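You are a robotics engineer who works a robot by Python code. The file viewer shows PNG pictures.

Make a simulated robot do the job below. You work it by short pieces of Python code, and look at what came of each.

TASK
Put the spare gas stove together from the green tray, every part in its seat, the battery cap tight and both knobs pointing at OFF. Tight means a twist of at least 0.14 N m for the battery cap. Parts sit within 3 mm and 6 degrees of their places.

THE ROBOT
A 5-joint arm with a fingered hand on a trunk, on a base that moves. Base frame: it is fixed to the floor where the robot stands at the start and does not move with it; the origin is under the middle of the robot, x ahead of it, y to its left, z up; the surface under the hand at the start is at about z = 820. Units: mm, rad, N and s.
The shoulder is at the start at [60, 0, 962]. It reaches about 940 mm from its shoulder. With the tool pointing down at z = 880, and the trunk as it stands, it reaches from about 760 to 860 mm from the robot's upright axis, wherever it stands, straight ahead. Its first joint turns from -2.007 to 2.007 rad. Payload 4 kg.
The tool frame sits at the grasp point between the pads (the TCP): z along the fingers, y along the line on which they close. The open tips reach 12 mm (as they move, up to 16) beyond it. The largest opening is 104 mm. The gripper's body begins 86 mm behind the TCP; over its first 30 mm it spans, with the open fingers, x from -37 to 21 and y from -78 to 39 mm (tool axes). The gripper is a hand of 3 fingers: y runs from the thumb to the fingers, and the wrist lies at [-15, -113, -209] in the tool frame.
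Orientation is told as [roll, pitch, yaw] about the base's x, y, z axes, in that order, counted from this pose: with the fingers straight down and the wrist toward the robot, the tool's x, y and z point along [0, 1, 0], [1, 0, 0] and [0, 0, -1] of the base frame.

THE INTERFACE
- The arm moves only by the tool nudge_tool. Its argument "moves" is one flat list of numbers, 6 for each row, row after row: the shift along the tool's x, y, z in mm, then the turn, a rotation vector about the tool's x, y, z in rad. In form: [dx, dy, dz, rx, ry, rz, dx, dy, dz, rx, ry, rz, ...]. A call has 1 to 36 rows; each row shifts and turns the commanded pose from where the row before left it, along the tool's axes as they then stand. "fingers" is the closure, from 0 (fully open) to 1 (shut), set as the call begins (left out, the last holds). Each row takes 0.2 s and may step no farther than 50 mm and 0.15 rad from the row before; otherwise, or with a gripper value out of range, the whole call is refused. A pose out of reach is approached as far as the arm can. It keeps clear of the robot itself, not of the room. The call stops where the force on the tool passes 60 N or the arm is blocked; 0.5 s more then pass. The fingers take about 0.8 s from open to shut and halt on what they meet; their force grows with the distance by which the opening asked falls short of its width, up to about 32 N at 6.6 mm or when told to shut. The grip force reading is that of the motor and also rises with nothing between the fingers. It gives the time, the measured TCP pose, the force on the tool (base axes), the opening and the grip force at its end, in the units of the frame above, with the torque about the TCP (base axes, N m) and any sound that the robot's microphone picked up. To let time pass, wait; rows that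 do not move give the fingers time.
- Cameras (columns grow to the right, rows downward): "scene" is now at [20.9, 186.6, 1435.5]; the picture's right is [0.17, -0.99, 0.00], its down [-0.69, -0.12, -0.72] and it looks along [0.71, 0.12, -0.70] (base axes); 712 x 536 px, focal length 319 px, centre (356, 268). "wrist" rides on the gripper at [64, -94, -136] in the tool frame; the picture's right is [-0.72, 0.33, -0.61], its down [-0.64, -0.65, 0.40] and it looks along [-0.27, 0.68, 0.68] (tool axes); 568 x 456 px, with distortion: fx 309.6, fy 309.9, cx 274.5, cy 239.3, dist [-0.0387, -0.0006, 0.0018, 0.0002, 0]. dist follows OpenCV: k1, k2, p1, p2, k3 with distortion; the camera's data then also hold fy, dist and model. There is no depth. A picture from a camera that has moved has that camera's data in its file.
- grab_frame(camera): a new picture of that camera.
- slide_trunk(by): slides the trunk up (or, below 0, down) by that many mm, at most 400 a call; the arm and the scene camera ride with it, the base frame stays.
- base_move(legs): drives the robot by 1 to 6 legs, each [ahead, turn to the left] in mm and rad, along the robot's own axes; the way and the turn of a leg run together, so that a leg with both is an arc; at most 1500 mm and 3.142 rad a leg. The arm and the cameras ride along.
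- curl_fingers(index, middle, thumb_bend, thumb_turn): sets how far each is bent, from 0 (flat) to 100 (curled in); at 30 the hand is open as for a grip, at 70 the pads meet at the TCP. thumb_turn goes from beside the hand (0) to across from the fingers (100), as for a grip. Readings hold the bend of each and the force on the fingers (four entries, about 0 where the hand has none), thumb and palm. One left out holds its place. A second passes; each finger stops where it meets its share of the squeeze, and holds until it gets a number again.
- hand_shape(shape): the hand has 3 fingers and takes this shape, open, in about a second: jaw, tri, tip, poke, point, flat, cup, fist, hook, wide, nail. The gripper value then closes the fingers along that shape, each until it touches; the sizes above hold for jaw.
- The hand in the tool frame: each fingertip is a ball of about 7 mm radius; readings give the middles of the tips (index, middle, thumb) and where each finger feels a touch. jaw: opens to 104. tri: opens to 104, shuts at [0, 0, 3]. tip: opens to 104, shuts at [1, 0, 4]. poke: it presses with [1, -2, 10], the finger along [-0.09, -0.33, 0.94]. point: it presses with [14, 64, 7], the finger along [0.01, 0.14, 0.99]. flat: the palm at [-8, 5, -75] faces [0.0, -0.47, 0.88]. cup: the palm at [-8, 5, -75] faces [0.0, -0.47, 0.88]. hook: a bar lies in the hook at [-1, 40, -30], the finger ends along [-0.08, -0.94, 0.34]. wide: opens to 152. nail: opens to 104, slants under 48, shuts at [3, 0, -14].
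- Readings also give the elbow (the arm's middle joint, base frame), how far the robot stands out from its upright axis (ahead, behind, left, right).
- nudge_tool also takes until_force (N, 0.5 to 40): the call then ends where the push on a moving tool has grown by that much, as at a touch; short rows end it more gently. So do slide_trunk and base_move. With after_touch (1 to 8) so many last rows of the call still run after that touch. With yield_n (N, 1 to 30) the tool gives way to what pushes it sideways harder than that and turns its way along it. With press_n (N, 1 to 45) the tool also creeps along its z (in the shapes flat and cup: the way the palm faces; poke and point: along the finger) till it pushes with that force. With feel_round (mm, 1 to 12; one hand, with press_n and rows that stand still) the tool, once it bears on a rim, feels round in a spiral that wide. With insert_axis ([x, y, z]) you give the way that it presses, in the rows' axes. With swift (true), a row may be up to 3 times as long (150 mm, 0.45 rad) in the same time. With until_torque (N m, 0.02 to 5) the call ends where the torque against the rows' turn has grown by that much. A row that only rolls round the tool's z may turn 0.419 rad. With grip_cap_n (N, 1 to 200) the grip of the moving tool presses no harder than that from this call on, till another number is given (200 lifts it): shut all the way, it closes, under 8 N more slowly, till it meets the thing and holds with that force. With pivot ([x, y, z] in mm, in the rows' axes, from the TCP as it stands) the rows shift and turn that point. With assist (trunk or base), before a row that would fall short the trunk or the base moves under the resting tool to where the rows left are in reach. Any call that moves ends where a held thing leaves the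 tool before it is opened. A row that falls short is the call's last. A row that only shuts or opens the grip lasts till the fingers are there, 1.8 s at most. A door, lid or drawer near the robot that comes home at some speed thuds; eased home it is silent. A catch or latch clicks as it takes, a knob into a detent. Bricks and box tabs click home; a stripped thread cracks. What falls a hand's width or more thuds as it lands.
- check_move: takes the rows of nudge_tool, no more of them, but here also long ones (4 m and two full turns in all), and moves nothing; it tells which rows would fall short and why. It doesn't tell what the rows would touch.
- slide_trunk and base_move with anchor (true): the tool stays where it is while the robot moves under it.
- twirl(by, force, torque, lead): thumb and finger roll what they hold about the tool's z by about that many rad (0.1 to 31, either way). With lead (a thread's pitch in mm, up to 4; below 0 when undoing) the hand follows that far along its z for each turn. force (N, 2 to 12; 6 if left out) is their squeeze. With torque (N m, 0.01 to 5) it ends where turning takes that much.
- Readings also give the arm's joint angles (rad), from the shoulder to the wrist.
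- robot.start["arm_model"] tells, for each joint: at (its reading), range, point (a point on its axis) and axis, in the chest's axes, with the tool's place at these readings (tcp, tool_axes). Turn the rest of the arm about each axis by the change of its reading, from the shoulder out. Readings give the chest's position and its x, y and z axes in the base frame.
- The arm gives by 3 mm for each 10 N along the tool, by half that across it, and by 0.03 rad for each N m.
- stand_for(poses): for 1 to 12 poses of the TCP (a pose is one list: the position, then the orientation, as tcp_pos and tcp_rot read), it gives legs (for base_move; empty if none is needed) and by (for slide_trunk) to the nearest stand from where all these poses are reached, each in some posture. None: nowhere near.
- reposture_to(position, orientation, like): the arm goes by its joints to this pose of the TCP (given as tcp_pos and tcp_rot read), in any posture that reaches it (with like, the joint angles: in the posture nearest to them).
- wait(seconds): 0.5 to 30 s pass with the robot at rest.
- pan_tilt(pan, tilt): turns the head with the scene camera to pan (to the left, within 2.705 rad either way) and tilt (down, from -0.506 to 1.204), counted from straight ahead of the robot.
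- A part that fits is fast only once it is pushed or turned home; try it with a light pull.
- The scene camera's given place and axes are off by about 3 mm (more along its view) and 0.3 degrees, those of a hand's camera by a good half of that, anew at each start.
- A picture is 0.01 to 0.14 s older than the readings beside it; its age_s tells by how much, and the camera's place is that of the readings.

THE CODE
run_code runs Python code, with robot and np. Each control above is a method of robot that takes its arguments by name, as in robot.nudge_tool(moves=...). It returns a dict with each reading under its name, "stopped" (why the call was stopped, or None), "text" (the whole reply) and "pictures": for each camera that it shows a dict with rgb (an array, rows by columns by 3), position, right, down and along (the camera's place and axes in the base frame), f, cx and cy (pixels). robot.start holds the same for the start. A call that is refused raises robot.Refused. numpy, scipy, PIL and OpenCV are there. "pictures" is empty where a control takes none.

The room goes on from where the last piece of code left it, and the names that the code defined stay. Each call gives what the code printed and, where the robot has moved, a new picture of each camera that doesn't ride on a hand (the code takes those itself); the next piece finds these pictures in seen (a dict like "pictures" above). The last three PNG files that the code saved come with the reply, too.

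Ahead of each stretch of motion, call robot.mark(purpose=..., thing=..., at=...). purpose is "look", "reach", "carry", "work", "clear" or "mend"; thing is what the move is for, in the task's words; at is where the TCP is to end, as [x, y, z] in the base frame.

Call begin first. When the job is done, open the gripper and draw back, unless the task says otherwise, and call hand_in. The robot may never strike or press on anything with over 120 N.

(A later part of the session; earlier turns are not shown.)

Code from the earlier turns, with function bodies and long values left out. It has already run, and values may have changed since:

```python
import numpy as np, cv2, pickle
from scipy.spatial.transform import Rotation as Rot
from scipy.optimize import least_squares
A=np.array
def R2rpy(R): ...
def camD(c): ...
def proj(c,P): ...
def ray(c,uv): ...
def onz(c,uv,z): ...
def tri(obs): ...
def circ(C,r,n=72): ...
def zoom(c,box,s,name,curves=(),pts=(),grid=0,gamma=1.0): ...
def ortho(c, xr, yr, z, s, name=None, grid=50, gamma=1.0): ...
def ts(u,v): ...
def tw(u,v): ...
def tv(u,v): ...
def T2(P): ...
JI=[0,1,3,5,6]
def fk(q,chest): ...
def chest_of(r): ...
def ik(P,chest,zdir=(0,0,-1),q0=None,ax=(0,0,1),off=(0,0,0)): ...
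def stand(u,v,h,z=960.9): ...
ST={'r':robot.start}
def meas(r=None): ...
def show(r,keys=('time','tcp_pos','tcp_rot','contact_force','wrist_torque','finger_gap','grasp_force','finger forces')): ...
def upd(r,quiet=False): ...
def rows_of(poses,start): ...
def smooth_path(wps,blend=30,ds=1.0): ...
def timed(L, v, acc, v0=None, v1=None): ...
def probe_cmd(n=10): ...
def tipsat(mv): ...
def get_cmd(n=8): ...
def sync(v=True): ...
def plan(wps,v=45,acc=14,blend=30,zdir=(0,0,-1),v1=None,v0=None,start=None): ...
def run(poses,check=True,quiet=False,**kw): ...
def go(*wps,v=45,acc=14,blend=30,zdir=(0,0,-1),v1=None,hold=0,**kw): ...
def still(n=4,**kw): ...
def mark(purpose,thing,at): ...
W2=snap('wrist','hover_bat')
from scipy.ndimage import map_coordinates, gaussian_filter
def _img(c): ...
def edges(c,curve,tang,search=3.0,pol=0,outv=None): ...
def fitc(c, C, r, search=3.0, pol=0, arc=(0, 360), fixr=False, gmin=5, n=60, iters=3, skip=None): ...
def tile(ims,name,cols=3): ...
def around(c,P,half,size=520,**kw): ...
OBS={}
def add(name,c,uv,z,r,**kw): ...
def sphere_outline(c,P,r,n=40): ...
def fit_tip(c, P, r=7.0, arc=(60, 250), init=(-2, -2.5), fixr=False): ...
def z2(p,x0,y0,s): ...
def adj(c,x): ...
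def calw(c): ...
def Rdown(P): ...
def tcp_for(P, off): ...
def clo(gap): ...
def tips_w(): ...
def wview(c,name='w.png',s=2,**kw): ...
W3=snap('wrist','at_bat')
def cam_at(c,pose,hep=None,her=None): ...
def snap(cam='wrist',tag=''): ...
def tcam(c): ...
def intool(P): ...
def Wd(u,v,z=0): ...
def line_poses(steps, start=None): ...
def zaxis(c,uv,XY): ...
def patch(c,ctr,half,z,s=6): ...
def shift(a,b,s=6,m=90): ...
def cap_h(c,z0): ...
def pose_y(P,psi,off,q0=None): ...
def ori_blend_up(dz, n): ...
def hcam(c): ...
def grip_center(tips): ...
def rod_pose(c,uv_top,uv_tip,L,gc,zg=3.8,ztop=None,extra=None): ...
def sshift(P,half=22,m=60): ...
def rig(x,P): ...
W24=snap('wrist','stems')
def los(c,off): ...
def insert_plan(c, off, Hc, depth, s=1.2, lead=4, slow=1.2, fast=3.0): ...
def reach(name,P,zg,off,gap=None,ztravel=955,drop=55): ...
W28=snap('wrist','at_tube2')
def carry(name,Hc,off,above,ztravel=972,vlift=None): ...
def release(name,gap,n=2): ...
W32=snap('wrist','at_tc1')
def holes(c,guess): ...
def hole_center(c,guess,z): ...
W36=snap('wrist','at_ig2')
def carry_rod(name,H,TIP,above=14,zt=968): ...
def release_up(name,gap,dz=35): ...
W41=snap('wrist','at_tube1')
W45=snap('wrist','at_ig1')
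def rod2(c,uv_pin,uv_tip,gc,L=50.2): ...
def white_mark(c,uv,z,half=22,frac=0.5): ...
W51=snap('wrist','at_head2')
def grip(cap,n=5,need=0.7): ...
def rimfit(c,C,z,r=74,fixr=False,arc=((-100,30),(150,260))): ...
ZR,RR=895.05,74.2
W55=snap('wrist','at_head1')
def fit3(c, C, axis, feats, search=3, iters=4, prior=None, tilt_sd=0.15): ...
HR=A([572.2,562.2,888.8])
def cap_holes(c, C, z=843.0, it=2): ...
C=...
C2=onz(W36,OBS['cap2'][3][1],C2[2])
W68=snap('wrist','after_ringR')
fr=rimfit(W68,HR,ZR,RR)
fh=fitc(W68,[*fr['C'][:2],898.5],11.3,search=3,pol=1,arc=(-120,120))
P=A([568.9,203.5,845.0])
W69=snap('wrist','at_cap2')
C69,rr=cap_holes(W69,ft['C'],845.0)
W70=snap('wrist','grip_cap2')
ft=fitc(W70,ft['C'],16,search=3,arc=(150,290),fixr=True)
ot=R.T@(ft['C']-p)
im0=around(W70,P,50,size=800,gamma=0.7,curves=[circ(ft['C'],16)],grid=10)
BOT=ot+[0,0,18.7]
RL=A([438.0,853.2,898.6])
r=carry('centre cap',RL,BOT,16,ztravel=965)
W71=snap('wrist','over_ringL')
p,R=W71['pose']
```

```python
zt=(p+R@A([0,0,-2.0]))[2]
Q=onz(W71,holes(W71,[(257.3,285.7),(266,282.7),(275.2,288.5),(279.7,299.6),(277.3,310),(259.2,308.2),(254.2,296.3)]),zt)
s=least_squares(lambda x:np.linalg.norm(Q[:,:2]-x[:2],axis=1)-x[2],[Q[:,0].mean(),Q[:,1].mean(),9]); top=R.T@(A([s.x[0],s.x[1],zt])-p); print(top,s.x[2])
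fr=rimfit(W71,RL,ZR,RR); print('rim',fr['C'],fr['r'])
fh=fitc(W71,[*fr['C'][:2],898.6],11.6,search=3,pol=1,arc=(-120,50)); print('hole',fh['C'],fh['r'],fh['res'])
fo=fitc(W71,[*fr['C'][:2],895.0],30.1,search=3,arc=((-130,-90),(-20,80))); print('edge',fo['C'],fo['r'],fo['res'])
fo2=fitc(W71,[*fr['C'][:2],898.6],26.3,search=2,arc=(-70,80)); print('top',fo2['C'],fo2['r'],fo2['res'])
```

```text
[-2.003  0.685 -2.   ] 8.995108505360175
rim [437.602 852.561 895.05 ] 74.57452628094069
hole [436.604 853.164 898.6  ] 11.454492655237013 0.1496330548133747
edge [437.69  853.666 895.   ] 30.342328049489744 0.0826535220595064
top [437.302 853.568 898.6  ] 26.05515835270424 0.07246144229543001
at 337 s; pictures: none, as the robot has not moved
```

```python
Hc=A([437.2,853.4,898.6]); BOT=A([-2.0,0.7,18.5])
G,ps=insert_plan(W71,BOT,Hc,5.5,s=0.3,slow=1.2,fast=1.2)
ps=[q for q in ps]; print(G,len(ps))
l=los(W71,BOT); ps=line_poses([(G-3*l*[0.5,0.5,1],3.5),(G+0.3*l,1.2),(G+[0,0,-8],1.2)])
r=run(ps,until_force=2.5); print(r['fingertips'],r.get('touch'),'depth',G[2]-ST['cmd'][0][2])
W72=snap('wrist','cap_inL'); p,R=W72['pose']
tile([around(W72,p,62,size=800,gamma=0.7,grid=10)],'a.png')
```

```text
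[434.678 854.114 917.769] 17
time=340.8 | tcp_pos=[435.3, 855.9, 911.8] | tcp_rot=[0.003, 0.0, 0.997] | contact_force=[1.2, -0.3, 0.3] | wrist_torque=[-0.02, 0.01, 0.03] | finger_gap=24.4 | grasp_force=11.9 | finger forces=[8.3, 4.4, 0.0, 0.0, 12.0, 0.1] | stopped: stopped in row 14: the force on the tool changed by as much as was asked; the commanded pose now lies on the row's line, as far along as the tool got
   extra: {'touch': [[5.3, 14.3, 4.0], [-9.3, 13.2, 4.7], [0.1, -17.5, 2.7]], "joints allow a turn about the tool's z of": [0.0, 0.0], 'stopped in row 14': "the force on the tool changed by as much as was asked; the commanded pose now lies on the row's line, as far along as the tool got"}
   aim [435.22 854.37 912.04] [ 0.    -0.     0.999]  meas-aim [ 0.08  1.53 -0.24]  aim-tracked [0.54 0.26 2.27]
[[5.5, 18.2, 4.3], [-11.0, 17.8, 4.0], [-0.3, -21.1, 3.0]] [[5.3, 14.3, 4.0], [-9.3, 13.2, 4.7], [0.1, -17.5, 2.7]] depth 5.727195664232909
at 341 s; pictures: scene, a.png
```

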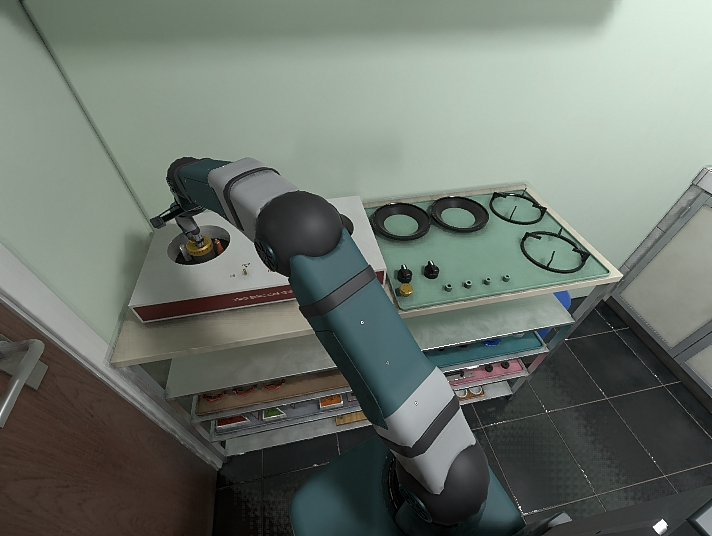

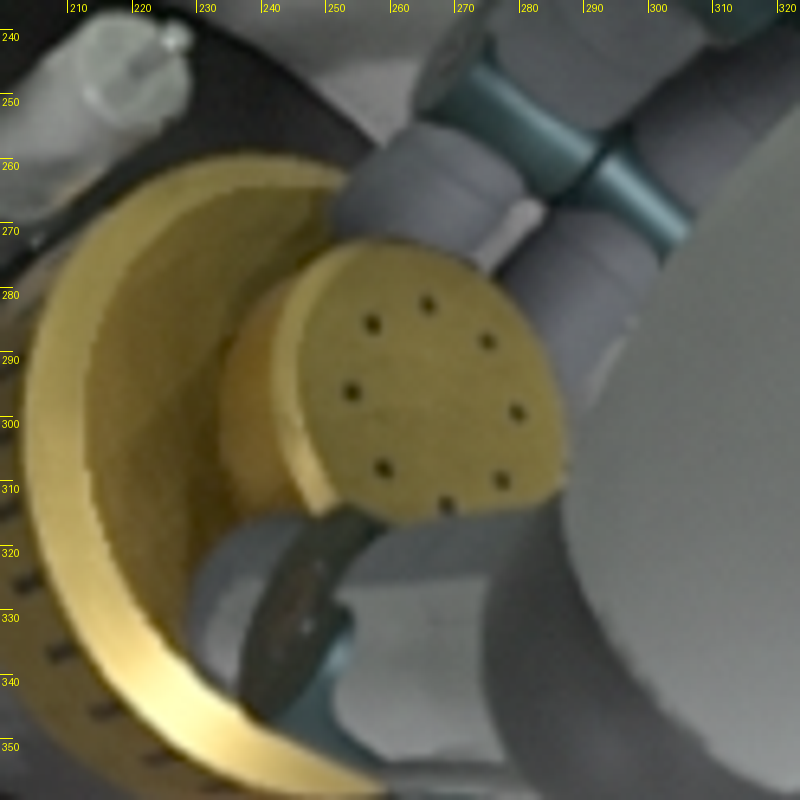

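```python
r=release_up('centre cap',48,40)
W73=snap('wrist','after_capL')
fr=rimfit(W73,RL,ZR,RR); fo=fitc(W73,[*fr['C'][:2],895.0],30.1,search=3,arc=((-130,-90),(-20,80))); print(fr['C'],fo['C'],fo['r'])
C,rr=cap_holes(W73,fo['C'],908.0); print(C,rr.round(2),zaxis(W73,proj(W73,C)[0],fo['C']))
tile([around(W73,C,62,size=800,gamma=0.7,curves=[circ([*fo['C'][:2],898.6],16),circ([*fo['C'][:2],906.3],16)])],'a.png')
```

```text
time=343.1 | tcp_pos=[436.1, 853.2, 952.6] | tcp_rot=[0.002, 0.0, 0.999] | contact_force=[-0.4, 0.1, 0.0] | wrist_torque=[0.04, -0.01, -0.01] | finger_gap=48.4 | grasp_force=0.1 | finger forces=[0.0, 0.1, 0.0, 0.0, 0.1, 0.1] | stopped: None
   extra: {"joints allow a turn about the tool's z of": [0.0, 0.0]}
[437.78  852.759 895.05 ] [437.853 853.902 895.   ] 30.18209125355809
[438.594 853.965 908.   ] [9.05 9.06 9.08 9.11 9.05 9.03 9.1  9.04] [437.945 853.687 909.08 ]
at 343 s; pictures: scene, a.png
```

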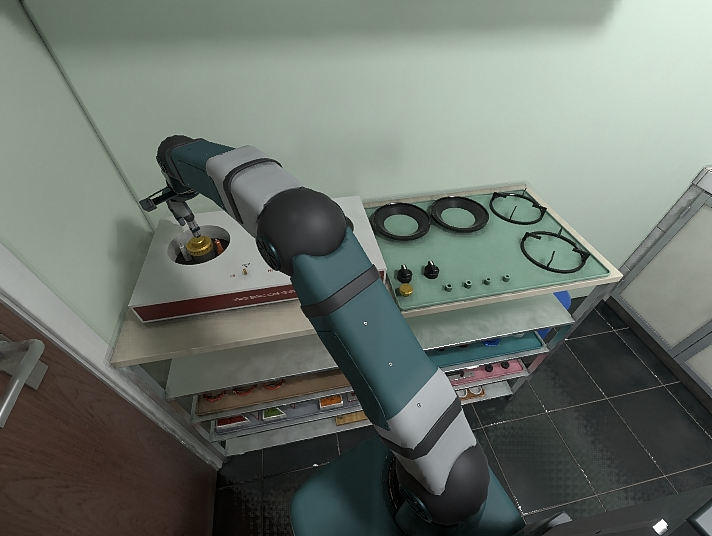

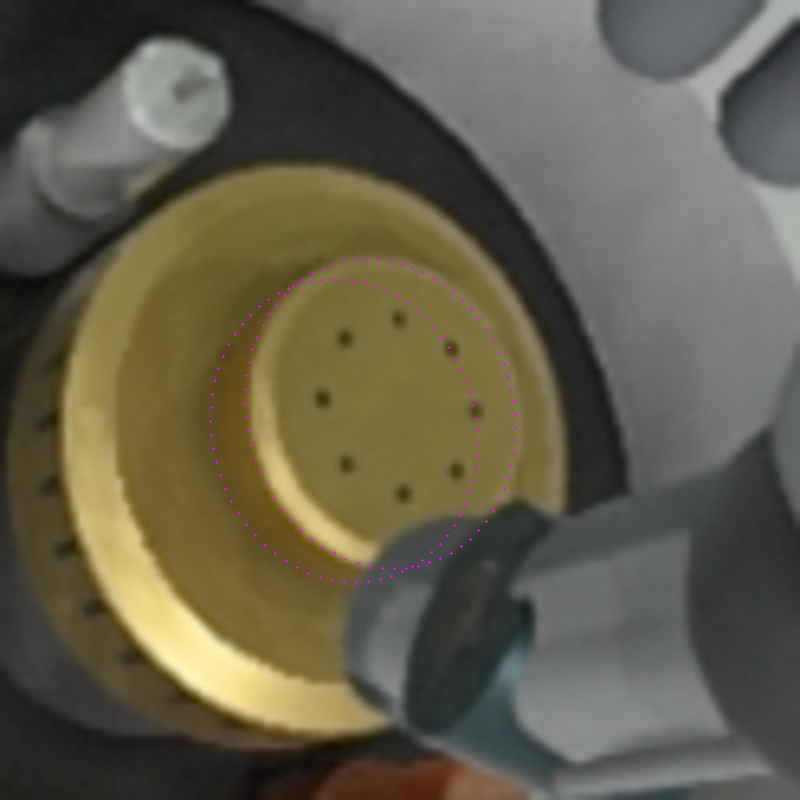

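```python
OBS['km2']=OBS['km2'][:2]
for c,u in ((W51,(222.5,425)),):
    C,a,e=white_mark(c,u,853,half=26); print('knob2',C,a,e); OBS['km2'].append((c,proj(c,C)[0]))
for c,u in ((W51,(29.5,415)),(W55,(232.5,424))):
    C,a,e=white_mark(c,u,853,half=28); print('knob1',C,a,e); OBS['km1'].append((c,proj(c,C)[0]))
print(tri(OBS['km2'])); print(tri(OBS['km1']))
zt=853.0
for n in ('km1','km2'):
    for c,u in OBS[n]: print(n,c['tag'],white_mark(c,u,zt,half=22))
K1=A([507.9,335.7]); K2=A([538.2,269.8])
def knob_curves(K,ang,z0=824,zt=853,zb=836,L=17.5,w=5):
    d=A([np.cos(ang),np.sin(ang),0]); n=A([-d[1],d[0],0]); C=A([K[0],K[1],0.]); t=np.linspace(-1,1,14)[:,None]; Z=A([0,0,1.])
    return [circ(C+z0*Z,19,50),circ(C+zb*Z,19,50)]+[C+zt*Z+L*t*d+s*w*n for s in(-1,1)]+[C+zt*Z+s*L*d+w*t[::3]*n for s in(-1,1)]+[C+(zb+(zt-zb)*(t[::2]+1)/2)*Z-L*d+s*w*n for s in(-1,1)]
ang=np.radians(24.5)
tile([around(c,[K[0],K[1],840],52,size=620,gamma=0.45,curves=knob_curves(K,ang)) for c,K in ((W45,K1),(W36,K2),(W41,K2))]+[ortho(W24,(345,445),(590,745),895.05,4,grid=20)],'a.png')
```

```text
knob2 [547.394 272.887 853.   ] 25.32172646817726 [ 3.195 14.135]
knob1 [516.679 339.076 853.   ] 24.971668305693672 [ 3.086 14.205]
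knob1 [517.429 338.176 853.   ] 24.87592964963664 [ 3.193 14.135]
(array([546.968, 273.928, 855.616]), [array([-0.2 , -0.08]), array([-0.42,  0.19]), array([ 0.74, -0.16])])
(array([516.741, 339.2  , 855.368]), [array([-1.03, -0.27]), array([0.34, 0.47]), array([ 0.21, -0.43]), array([ 0.38, -0.05])])
km1 at_tube1 (array([518.593, 339.996, 853.   ]), np.float64(24.77557727436658), array([ 3.153, 14.522]))
km1 at_ig1 (array([518.73 , 340.199, 853.   ]), np.float64(24.452991234436443), array([ 3.182, 14.54 ]))
km1 at_head2 (array([516.901, 339.178, 853.   ]), np.float64(24.742835578361063), array([ 3.095, 13.319]))
km1 at_head1 (array([517.43 , 338.176, 853.   ]), np.float64(24.872448912509153), array([ 3.199, 14.138]))
km2 at_ig2 (array([549.084, 274.137, 853.   ]), np.float64(24.501887419100036), array([ 3.221, 14.538]))
km2 at_tube1 (array([549.758, 273.751, 853.   ]), np.float64(24.18280988632659), array([ 3.183, 14.483]))
km2 at_head2 (array([547.394, 272.887, 853.   ]), np.float64(25.32172646817726), array([ 3.195, 14.135]))
at 343 s; pictures: a.png
```

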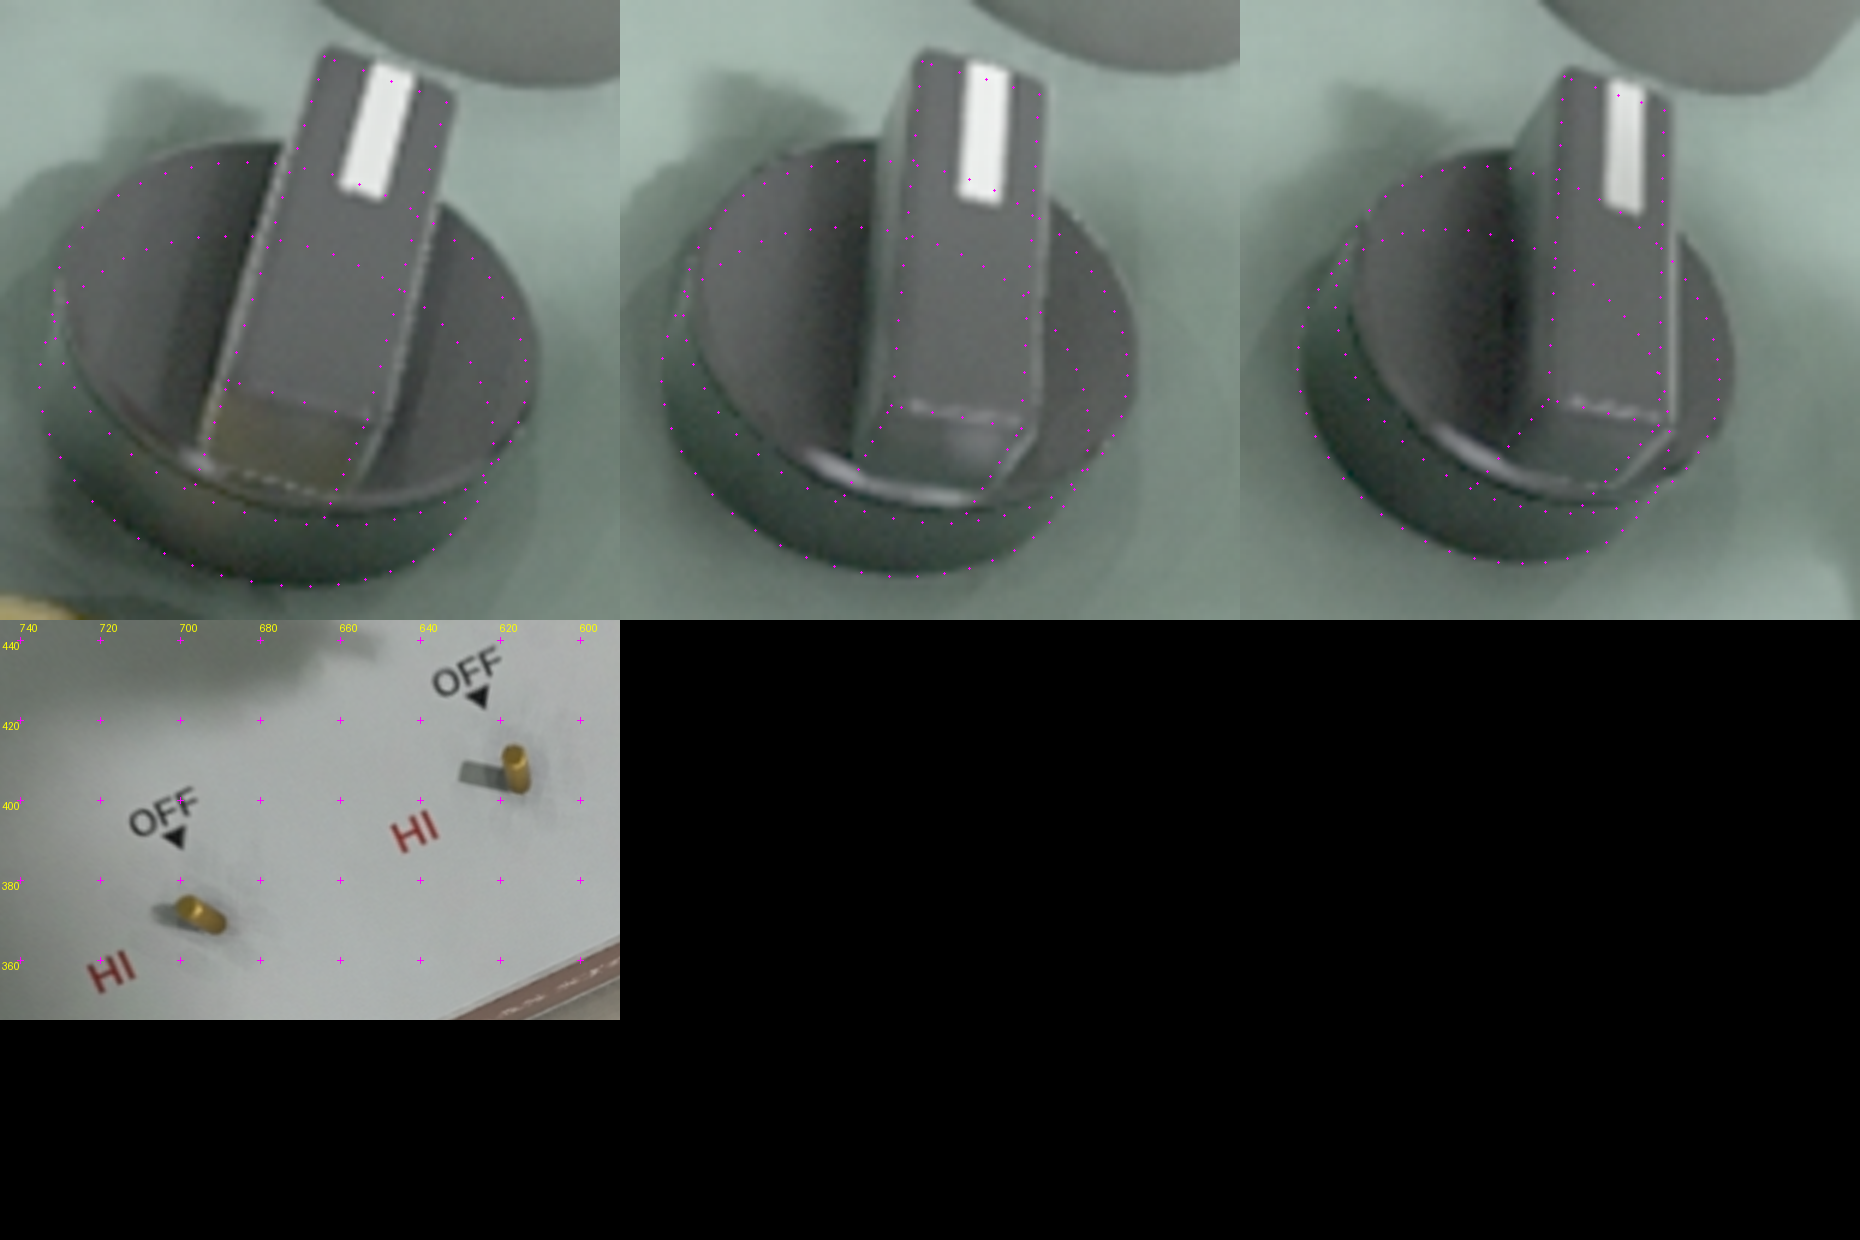

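```python
YOFF=np.radians(24.8); OFFK=A([0.3,-0.3,3.5]); ZK=847.6
SL=A([369.6,692.0,908.5]); SR=A([405.1,615.5,908.5])
def neutral_yaw(P): R=Rdown(P); return np.arctan2(R[1,1],R[0,1])
def pose_k(P,psi):
    q0=ik(P,chest_of(ST['r']))[0]; return pose_y(P,psi,OFFK,q0=q0)
pl,Rl=pose_k([SL[0],SL[1],919],YOFF); print('place',Rl[:,2],np.degrees(neutral_yaw(SL)))
PK=A([K1[0],K1[1],ZK]); pk,Rk=pose_k(PK,YOFF); print('pick',Rk[:,2],np.degrees(neutral_yaw(PK)))
def psi_end(PK,S):
    # yaw to leave the tray with, so that the same hand tilt gives YOFF at the stem
    tz=pose_k([S[0],S[1],919],YOFF)[1][2,0]
    from scipy.optimize import brentq
    n=neutral_yaw(PK); return brentq(lambda a:pose_k(PK,a)[1][2,0]-tz,n-0.65,n+0.1)
pe=psi_end(PK,SL); print(np.degrees(pe))
ph,Rh=pose_k(PK+[0,0,50],YOFF)
mark('reach','knob',pk)
r=go([ph[0],ph[1],960],ph,v=48,acc=11,blend=45,zdir=Rh[:,2])
print(R2rpy(Rh))
r=upd(robot.hand_shape(shape='tip')); print(r['fingertips'])
W74=snap('wrist','hover_knob1')
wview(W74,gamma=0.6,curves=knob_curves(K1,YOFF,zt=855.5,zb=839.3,L=17,w=5.3))
print(white_mark(W74,proj(W74,[516.8,339.3,855.5])[0],855.5,half=16))
```

```text
place [-0.16   0.347 -0.924] 53.71775027499994
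pick [ 0.08  -0.173 -0.982] 9.107245494749241
-20.19075482507619
time=346.8 | tcp_pos=[508.2, 335.3, 900.0] | tcp_rot=[-0.191, 0.001, 0.432] | contact_force=[-0.5, 0.3, 0.3] | wrist_torque=[0.01, 0.02, -0.01] | finger_gap=48.4 | grasp_force=0.1 | finger forces=[0.0, 0.0, 0.0, 0.0, 0.0, 0.0] | stopped: None
   extra: {"joints allow a turn about the tool's z of": [0.0, 0.0]}
[-0.192 -0.     0.433]
time=347.7 | tcp_pos=[507.7, 336.0, 901.0] | tcp_rot=[-0.191, 0.002, 0.433] | contact_force=[-0.1, -1.2, -0.3] | wrist_torque=[0.0, 0.01, 0.02] | finger_gap=96.3 | grasp_force=0.1 | finger forces=[0.0, 0.1, 0.0, 0.0, 0.0, 0.0] | stopped: None
[[1.0, 58.1, 2.7], [-9.7, -4.5, -43.3], [0.1, -58.3, 2.1]]
(array([517.033, 340.167, 855.5  ]), np.float64(25.002733234807327), array([ 3.311, 14.375]))
at 348 s; pictures: scene, w.png
```

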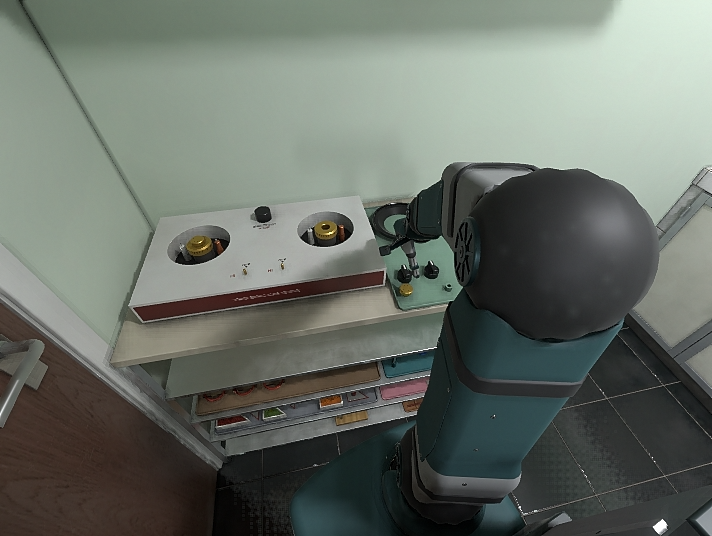

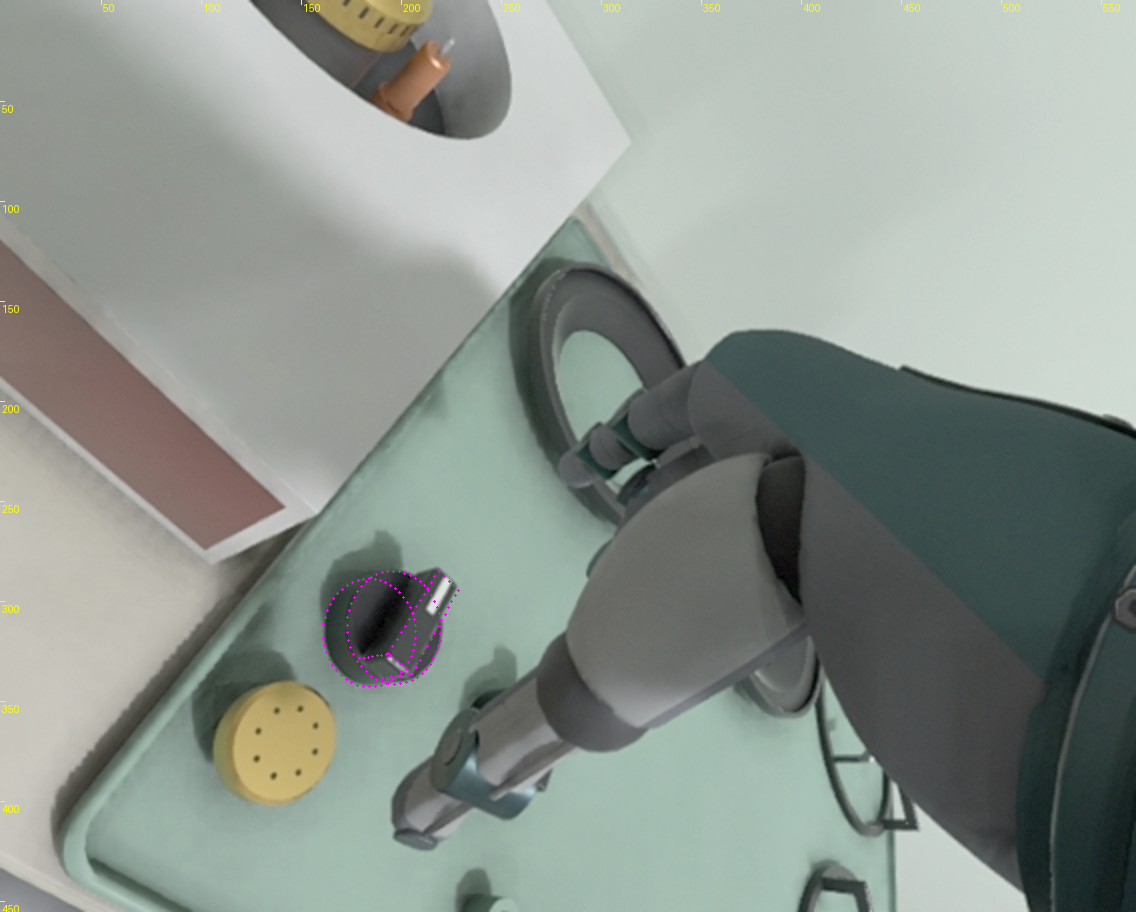

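```python
PK=A([507.9,336.0,ZK]); pk,Rk=pose_k(PK,YOFF)
r=go(pk,v=14,acc=4,zdir=Rk[:,2],fingers=clo(45)); print(r['fingertips'])
W75=snap('wrist','at_knob1'); p,R=W75['pose']; print(W75['dread'])
C,a,e=white_mark(W75,proj(W75,[516.9,339.8,855.5])[0],855.5,half=16); Kc=C-10*A([np.cos(np.radians(a)),np.sin(np.radians(a)),0]); print(C,a,e,Kc,R.T@(A([Kc[0],Kc[1],ZK])-p))
tile([around(W75,PK-[0,0,5],62,size=900,gamma=0.5,curves=knob_curves(Kc,np.radians(a),zt=855.5,zb=839.3,L=17,w=5.3))],'a.png')
```

```text
time=351.6 | tcp_pos=[507.9, 336.8, 852.6] | tcp_rot=[-0.189, 0.002, 0.433] | contact_force=[0.8, 1.1, 0.1] | wrist_torque=[0.01, -0.01, 0.01] | finger_gap=45.5 | grasp_force=0.0 | finger forces=[0.0, 0.1, 0.0, 0.0, 0.0, 0.0] | stopped: None
   extra: {"joints allow a turn about the tool's z of": [0.0, 0.0]}
[[0.1, 29.6, 3.6], [-9.6, -4.1, -47.2], [0.1, -30.0, 2.6]]
[-0.409 -0.023  0.08 ]
[514.715 339.13  855.5  ] 23.811233393618124 [ 3.22  11.266] [505.566 335.093 855.5  ] [ 0.614 -2.787  3.441]
at 352 s; pictures: scene, a.png
```

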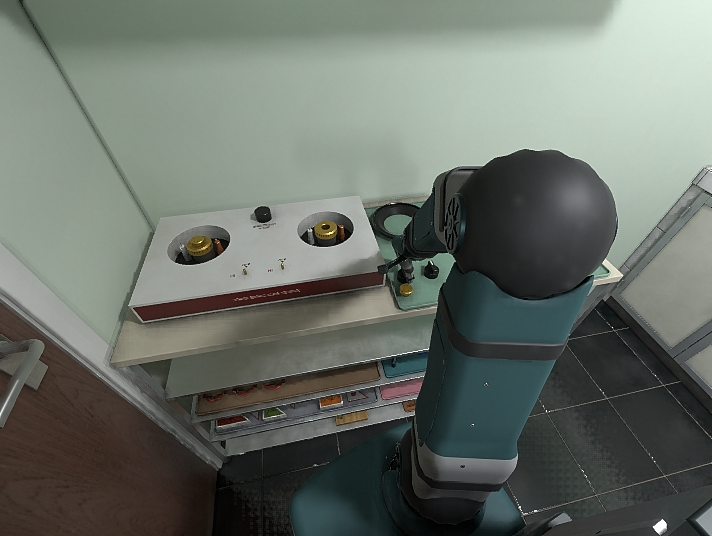

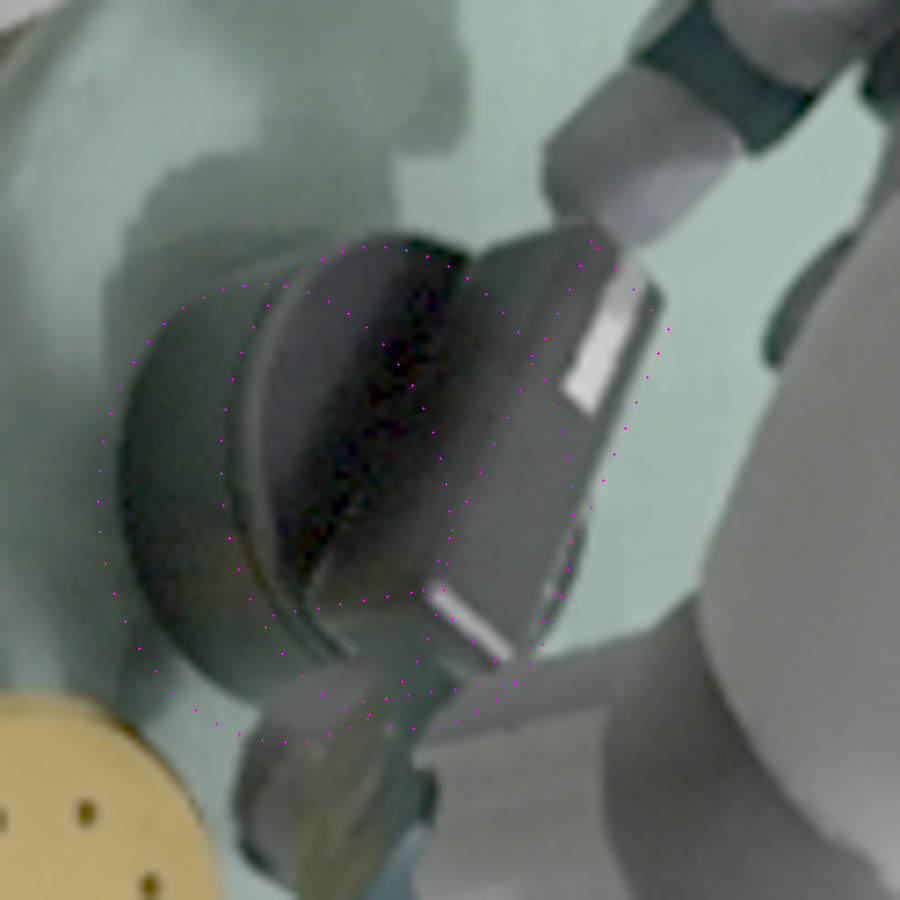

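```python
def knob_feats(c,C,Rk_):
    # C: centre of the underside; Rk_ columns: pointer direction, left, up
    d,n,z=Rk_.T; v=c['position']-C; a0=np.arctan2(v@n,v@d); out=[]
    def arc(h,r_,a,b,pol):
        t=a0+np.radians(np.arange(a,b,7)); U=np.cos(t)[:,None]*d+np.sin(t)[:,None]*n; out.append((C+h*z+r_*U,-np.sin(t)[:,None]*d+np.cos(t)[:,None]*n,U,pol))
    def seg(a,b,o,pol,k=6):
        t=np.linspace(0,1,k)[:,None]; a=C+Rk_@A(a,float); b=C+Rk_@A(b,float); out.append((a+t*(b-a),np.tile((b-a)/np.linalg.norm(b-a),(k,1)),np.tile(Rk_@A(o,float),(k,1)),pol))
    arc(0.4,19,-85,KARC[0],1); arc(15.2,18.8,KARC[1],KARC[2],1)
    seg((4,1.55,31.5),(12,1.55,31.5),(0,1,0),-1); seg((4,-1.55,31.5),(12,-1.55,31.5),(0,-1,0),-1); seg((3,-.6,31.5),(3,.6,31.5),(-1,0,0),-1,3)
    seg((KARC[3],-5.4,31.2),(15,-5.4,31.2),(0,-1,0),1,8)
    return out
def fit_knob(c,C,Rk_,free='planar',search=3,iters=5):
    C=A(C,float).copy(); R_=Rk_.copy(); C00=C.copy(); R00=R_.copy()
    for it in range(iters):
        E=[edges(c,P_,Tn,max(1.3,search/(1+it*0.6)),pol,U) for P_,Tn,U,pol in knob_feats(c,C,R_)]
        def un(x):
            if free=='planar': return C+[x[0],x[1],0],Rot.from_rotvec([0,0,x[5]]).as_matrix()@R_
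            return C+x[:3],Rot.from_rotvec(x[3:]).as_matrix()@R_
        def f(x):
            C2,R2=un(x); out=[((proj(c,P_[g>4])-e[g>4])*n_[g>4]).sum(1) for (P_,_,_,_),(e,n_,g) in zip(knob_feats(c,C2,R2),E) if (g>4).any()]
            out.append((C2-C00)/8*0.3); out.append(Rot.from_matrix(R2@R00.T).as_rotvec()/0.2*0.3); return np.concatenate(out)
        s=least_squares(f,np.zeros(6),loss='cauchy',f_scale=0.4,x_scale=[1,1,1,.02,.02,.02]); C,R_=un(s.x)
    return dict(C=C,R=R_,yaw=np.degrees(np.arctan2(R_[1,0],R_[0,0])),tilt=np.degrees(R_[:2,2]),res=float(np.median(abs(s.fun))),curves=[g[0] for g in knob_feats(c,C,R_)])
def Rz(a): return Rot.from_euler('z',a).as_matrix()
KARC=[60,-125,-95,0]
for fr_ in ('planar','full'):
    k=fit_knob(W75,[507.9,336,824],Rz(YOFF),fr_); print(k['C'],k['yaw'],k['tilt'],k['res'],R.T@(k['C']+[0,0,ZK-824]-p))
im0=around(W75,PK-[0,0,5],55,size=800,gamma=0.5,curves=k['curves'])
r=still(5,fingers=1.0,grip_cap_n=7); print(r['fingertips'])
W76=snap('wrist','grip_knob1'); p,R=W76['pose']
for fr_ in ('planar','full'):
    k=fit_knob(W76,[507.9,336,824],Rz(YOFF),fr_); print(k['C'],k['yaw'],k['tilt'],k['res'],R.T@(k['C']+[0,0,ZK-824]-p))
tile([im0,around(W76,PK-[0,0,5],55,size=800,gamma=0.5,curves=k['curves'])],'a.png')
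```

```text
[507.701 335.886 824.   ] 25.22728456374407 [0. 0.] 0.1427644461015667 [ 0.443 -0.517  3.472]
[507.565 336.005 824.958] 25.77406591880064 [-2.666  0.076] 0.11926543568981265 [ 0.423 -0.591  2.501]
time=353.4 | tcp_pos=[507.9, 336.8, 852.6] | tcp_rot=[-0.189, 0.002, 0.433] | contact_force=[-0.8, 0.0, -0.1] | wrist_torque=[0.02, 0.01, -0.01] | finger_gap=33.8 | grasp_force=6.9 | finger forces=[5.7, 0.0, 0.0, 0.1, 5.7, 0.0] | stopped: None
   extra: {'mean force': [0.0, 0.1, 0.07], 'touch': [[0.9, 20.2, 3.5], None, [0.0, -17.9, 2.9]], "joints allow a turn about the tool's z of": [0.0, 0.0]}
[[-0.3, 23.4, 3.4], [-8.8, -4.4, -56.1], [-0.6, -23.9, 2.4]]
[509.292 336.971 824.   ] 24.7114388856786 [0. 0.] 0.14093379607983136 [0.749 1.401 3.431]
[511.68  335.935 818.484] 20.248222115636636 [ 5.965 -1.071] 0.16849821184551994 [-0.114  3.139  9.213]
at 353 s; pictures: scene, a.png
```

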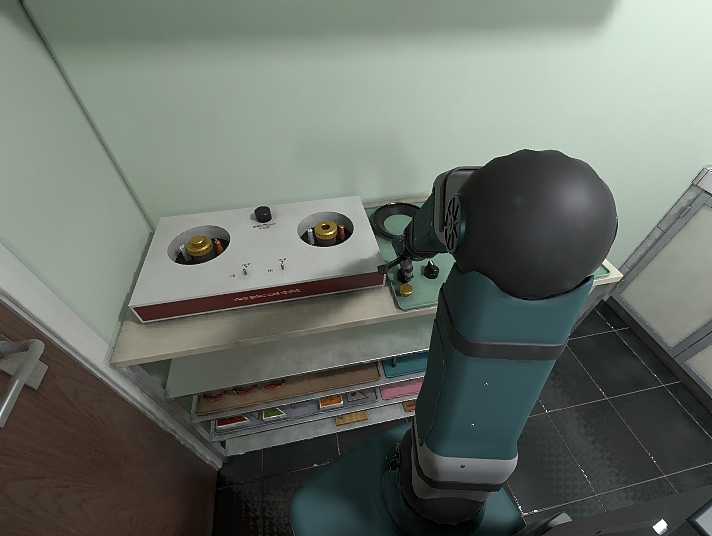

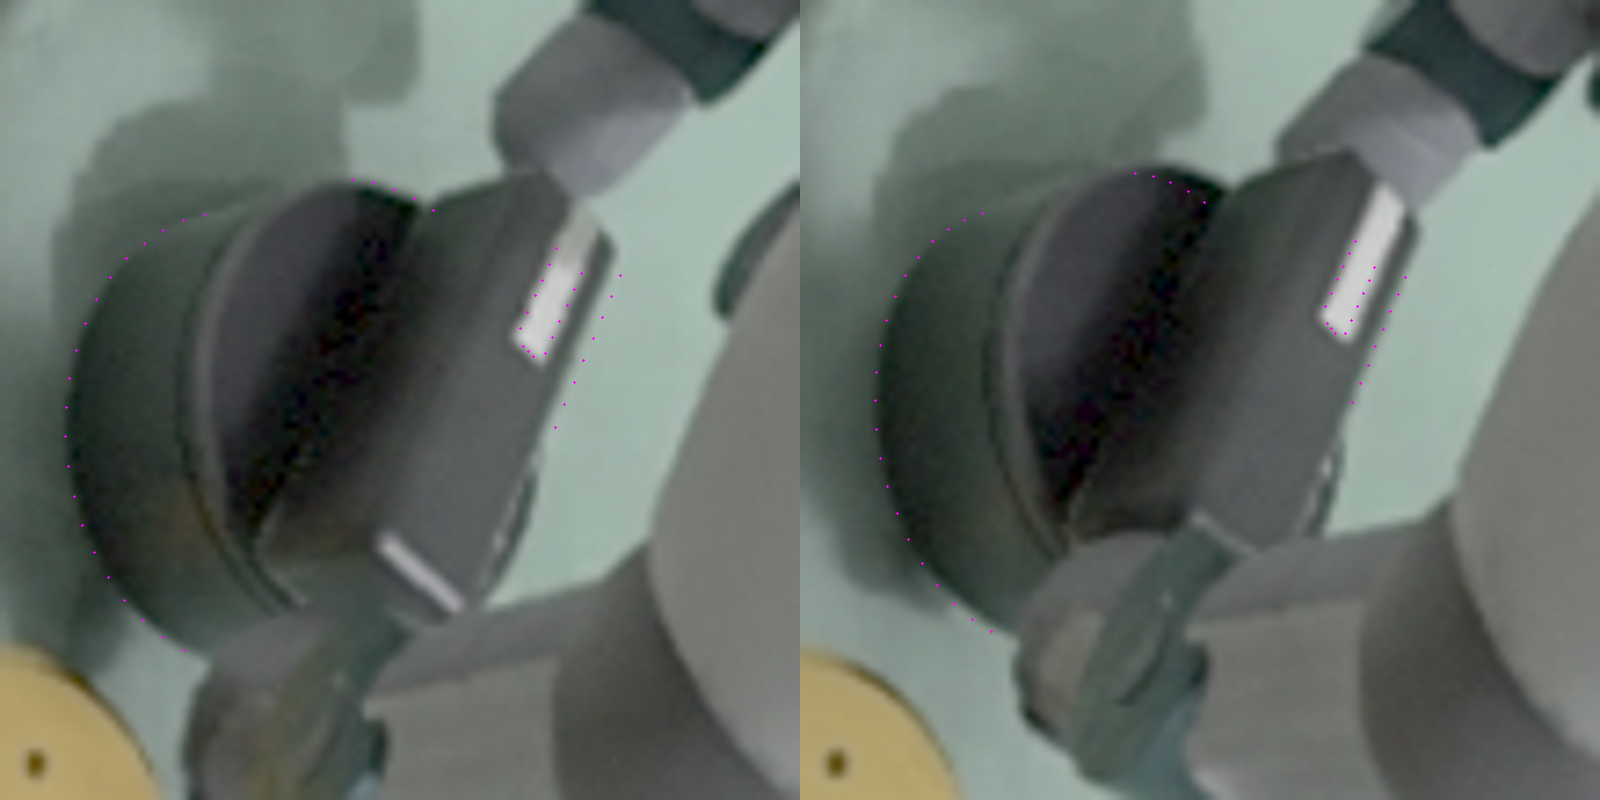

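```python
src_=knob_feats.__code__
def knob_feats(c,C,Rk_):
    d,n,z=Rk_.T; v=c['position']-C; a0=np.arctan2(v@n,v@d); out=[]
    def arc(h,r_,a,b,pol):
        t=a0+np.radians(np.arange(a,b,7)); U=np.cos(t)[:,None]*d+np.sin(t)[:,None]*n; out.append((C+h*z+r_*U,-np.sin(t)[:,None]*d+np.cos(t)[:,None]*n,U,pol))
    def seg(a,b,o,pol,k=6):
        t=np.linspace(0,1,k)[:,None]; a=C+Rk_@A(a,float); b=C+Rk_@A(b,float); out.append((a+t*(b-a),np.tile((b-a)/np.linalg.norm(b-a),(k,1)),np.tile(Rk_@A(o,float),(k,1)),pol))
    arc(0.4,19,-85,KARC[0],1); arc(15.2,18.8,KARC[1],KARC[2],1)
    seg((4,1.6,31.7),(15,1.6,31.7),(0,1,0),-1); seg((4,-1.6,31.7),(15,-1.6,31.7),(0,-1,0),-1); seg((2.9,-.6,31.7),(2.9,.6,31.7),(-1,0,0),-1,3)
    seg((KARC[3],-4.6,31.2),(15,-4.6,31.2),(0,-1,0),1,8)
    return out
PIV=A([0.0,1.0,2.9])
def stroke(psi0,psi1,press=1.0,step=0.055):
    p,R=ST['cmd']; P_=p+R@PIV; n=int(np.ceil(abs(psi1-psi0)/step)); s=np.linspace(0,1,n+1)[1:]; s=0.5*s+0.5*(1-np.cos(np.pi*s))/2
    ps=[pose_y(P_-[0,0,press],psi0,PIV)]; q=None
    for f_ in s: ps.append(pose_y(P_-[0,0,press],psi0+f_*(psi1-psi0),PIV))
    return ps
p,R=ST['cmd']; PKn=p+R@PIV; pe=psi_end(PKn,SL); print(np.degrees(pe))
ps=stroke(YOFF,pe,1.2)
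mark('work','knob',ps[-1][0])
r=run(ps+[ps[-1]]); print(r['fingertips'])
W77=snap('wrist','turned_knob1'); p,R=W77['pose']; print(W77['dread'])
KARC=[0,-140,-100,0]
k=fit_knob(W77,[PKn[0],PKn[1],824],Rz(pe),'planar',search=5); print(k['C'],k['yaw'],k['res'],R.T@(k['C']+[0,0,ZK-824]-p))
tile([around(W77,PKn-[0,0,5],55,size=900,gamma=0.5,curves=k['curves'])],'a.png'); wview(W77,gamma=0.6)
```

```text
-20.11704704506933
time=357.2 | tcp_pos=[507.7, 335.6, 851.5] | tcp_rot=[0.396, -0.001, -0.351] | contact_force=[-0.4, -0.2, 0.9] | wrist_torque=[-0.03, -0.03, 0.0] | finger_gap=33.9 | grasp_force=6.4 | finger forces=[6.0, 0.0, 0.1, 0.0, 5.8, 0.0] | stopped: None
   extra: {'touch': [[-0.4, 19.9, 4.0], None, [-0.3, -17.9, 2.8]], "joints allow a turn about the tool's z of": [0.0, 0.0]}
[[-0.3, 23.4, 3.4], [-9.0, -3.4, -58.1], [-0.6, -23.9, 2.4]]
[-0.033  0.152 -1.744]
[509.959 337.257 824.   ] -18.93978046937193 0.07372479370950988 [1.24  1.387 3.511]
at 357 s; pictures: scene, a.png, w.png
```

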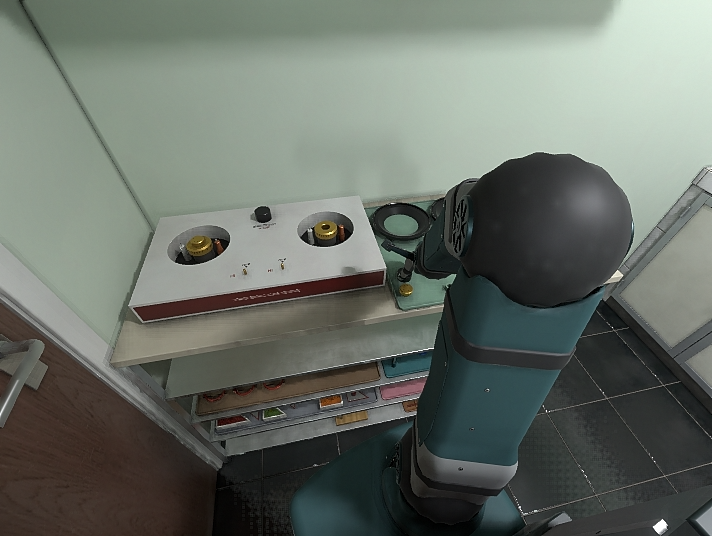

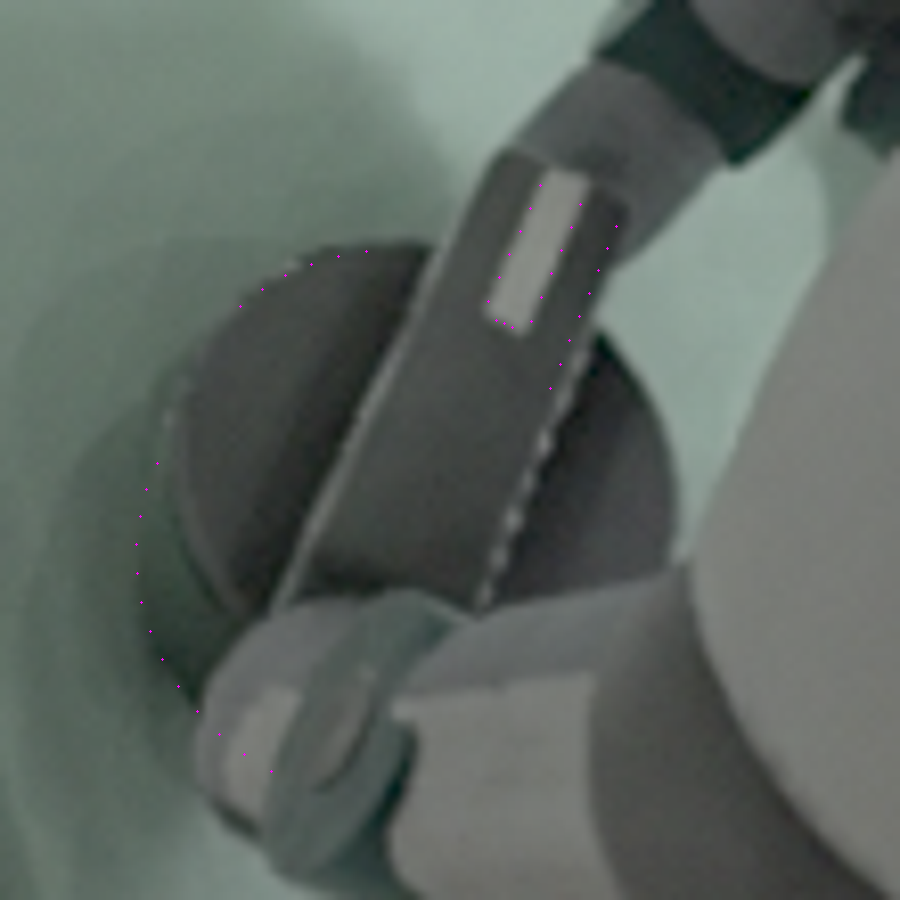

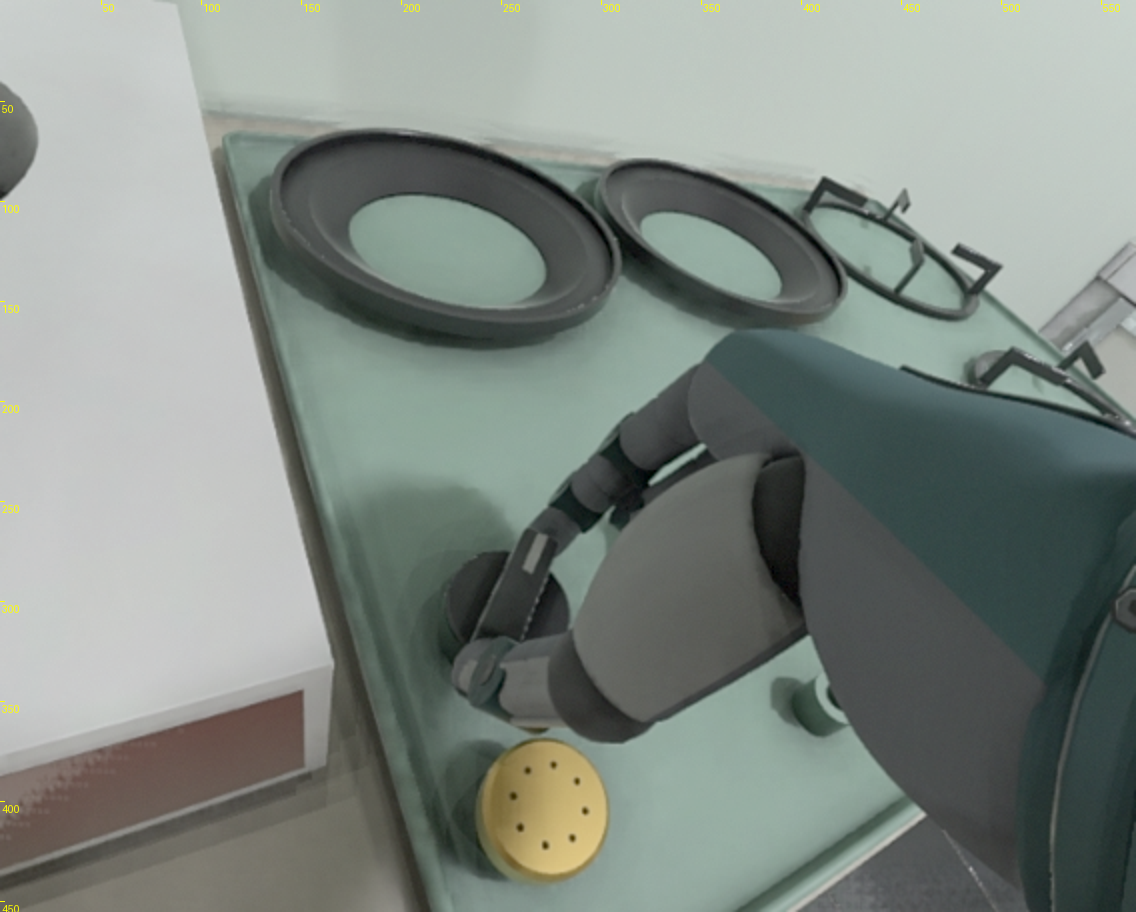

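```python
AXD=[A([0,0,1.])]
def ikd(P,q0=None,off=(0,0,0)):
    return ik(P,chest_of(ST['r']),(0,0,-1),q0 if q0 is not None else A(ST['r']['joint angles'])[JI],ax=AXD[0],off=off)
def tcp_ax(P,off):
    q,R,e=ikd(P,off=off); assert e<0.3,e; return A(P,float)-R@A(off),R
def plan_ax(wps,v=45,acc=10,blend=35,v0=None,v1=None,start=None,ax1=None):
    p,R=start or ST['cmd']; pts,L=smooth_path([p]+list(wps),blend); ss=timed(L[-1],v,acc,v0,v1); out=[]; q=None; ch=chest_of(ST['r'])
    a0=R.T@A([0,0,-1.]); a1=AXD[0] if ax1 is None else A(ax1,float); q=A(ST['r']['joint angles'])[JI]
    for s in ss:
        P_=A([np.interp(s,L,pts[:,k]) for k in range(3)]); f_=s/L[-1]; a=a0*(1-f_)+a1*f_
        q,R2,e=ik(P_,ch,(0,0,-1),q,ax=a/np.linalg.norm(a)); assert e<0.5,(P_,e); out.append((P_,R2))
    return out
def line_poses(steps,start=None):
    p,R=start or ST['cmd']; out=[]; q=None
    for P_,st in steps:
        P_=A(P_,float); n=max(1,int(np.ceil(np.linalg.norm(P_-p)/st-1e-6)))
        for k_ in range(1,n+1):
            X=p+(P_-p)*k_/n; q,R2,e=ikd(X,q); assert e<0.5,(X,e); out.append((X,R2))
        p=P_
    return out
_kf=knob_feats
def knob_feats(c,C,Rk_):
    out=_kf(c,C,Rk_)
    if KR[0]:
        d,n,z=Rk_.T; v=c['position']-C; a0=np.arctan2(v@n,v@d); t=a0+np.radians(np.arange(*KR[0],7)); U=np.cos(t)[:,None]*d+np.sin(t)[:,None]*n
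        out.append((C+15.0*z+18.9*U,-np.sin(t)[:,None]*d+np.cos(t)[:,None]*n,U,1))
    return out
KR=[(105,160)]; KARC=[-5,-140,-85,8]
k=fit_knob(W77,k['C'],k['R'],'planar',search=2); print(k['C'],k['yaw'],k['res'])
kf=fit_knob(W77,k['C'],k['R'],'full',search=2); print(kf['C'],kf['yaw'],kf['tilt'],kf['res'])
p,R=W77['pose']; KB=R.T@(k['C']-p); KRt=R.T@k['R']; print(KB)
AXD[0]=ST['cmd'][1].T@A([0,0,-1.]); print(AXD[0])
g,Rg=tcp_ax(SL+[0,0,16],KB); p=ST['cmd'][0]; print(g,np.degrees(np.arctan2(*(Rg@KRt)[1::-1,0])))
mark('carry','knob',g-[0,0,29])
ps=plan_ax([[p[0],p[1],970],[g[0],g[1],970],g],v=40,acc=7,blend=40,v0=2,v1=2.5)
r=run(ps); print(r['fingertips'])
W78=snap('wrist','over_stemL'); p,R=W78['pose']; print(W78['dread'])
k2=fit_knob(W78,p+R@KB,R@KRt,'full',search=3); print(k2['C'],k2['yaw'],k2['tilt'],k2['res'],R.T@(k2['C']-p))
tile([around(W77,k['C']+[0,0,18],55,size=800,gamma=0.5,curves=k['curves']),around(W78,p+R@KB+[0,0,18],55,size=800,gamma=0.5,curves=[g_[0] for g_ in knob_feats(W78,p+R@KB,R@KRt)])],'a.png'); wview(W78,gamma=0.8,pts=[SL,SR])
```

```text
[510.204 337.189 824.   ] -18.910389760063758 0.104636176463999
[509.504 337.82  825.875] -18.668122063799025 [-1.444 -0.147] 0.07349591835219861
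[-7.828  1.612 25.3  ]
[-0.385 -0.     0.923]
[369.184 689.044 950.864] 25.909309118370086
time=361.2 | tcp_pos=[368.9, 688.2, 951.2] | tcp_rot=[0.398, 0.002, 0.429] | contact_force=[-0.6, 0.0, -0.6] | wrist_torque=[0.0, -0.01, 0.03] | finger_gap=33.7 | grasp_force=6.9 | finger forces=[5.5, 0.1, 0.0, 0.0, 5.6, 0.0] | stopped: None
   extra: {'touch': [[-0.3, 19.9, 4.7], None, [0.3, -18.7, 2.9]], "joints allow a turn about the tool's z of": [0.0, 0.0]}
[[-0.3, 23.4, 3.4], [-9.0, -3.4, -58.1], [-0.6, -23.9, 2.4]]
[ 0.05  -0.984 -0.781]
[367.908 693.144 921.138] 24.456744217708163 [ 1.081 -4.592] 0.07420572543231282 [-7.532  0.972 29.386]
at 361 s; pictures: scene, a.png, w.png
```

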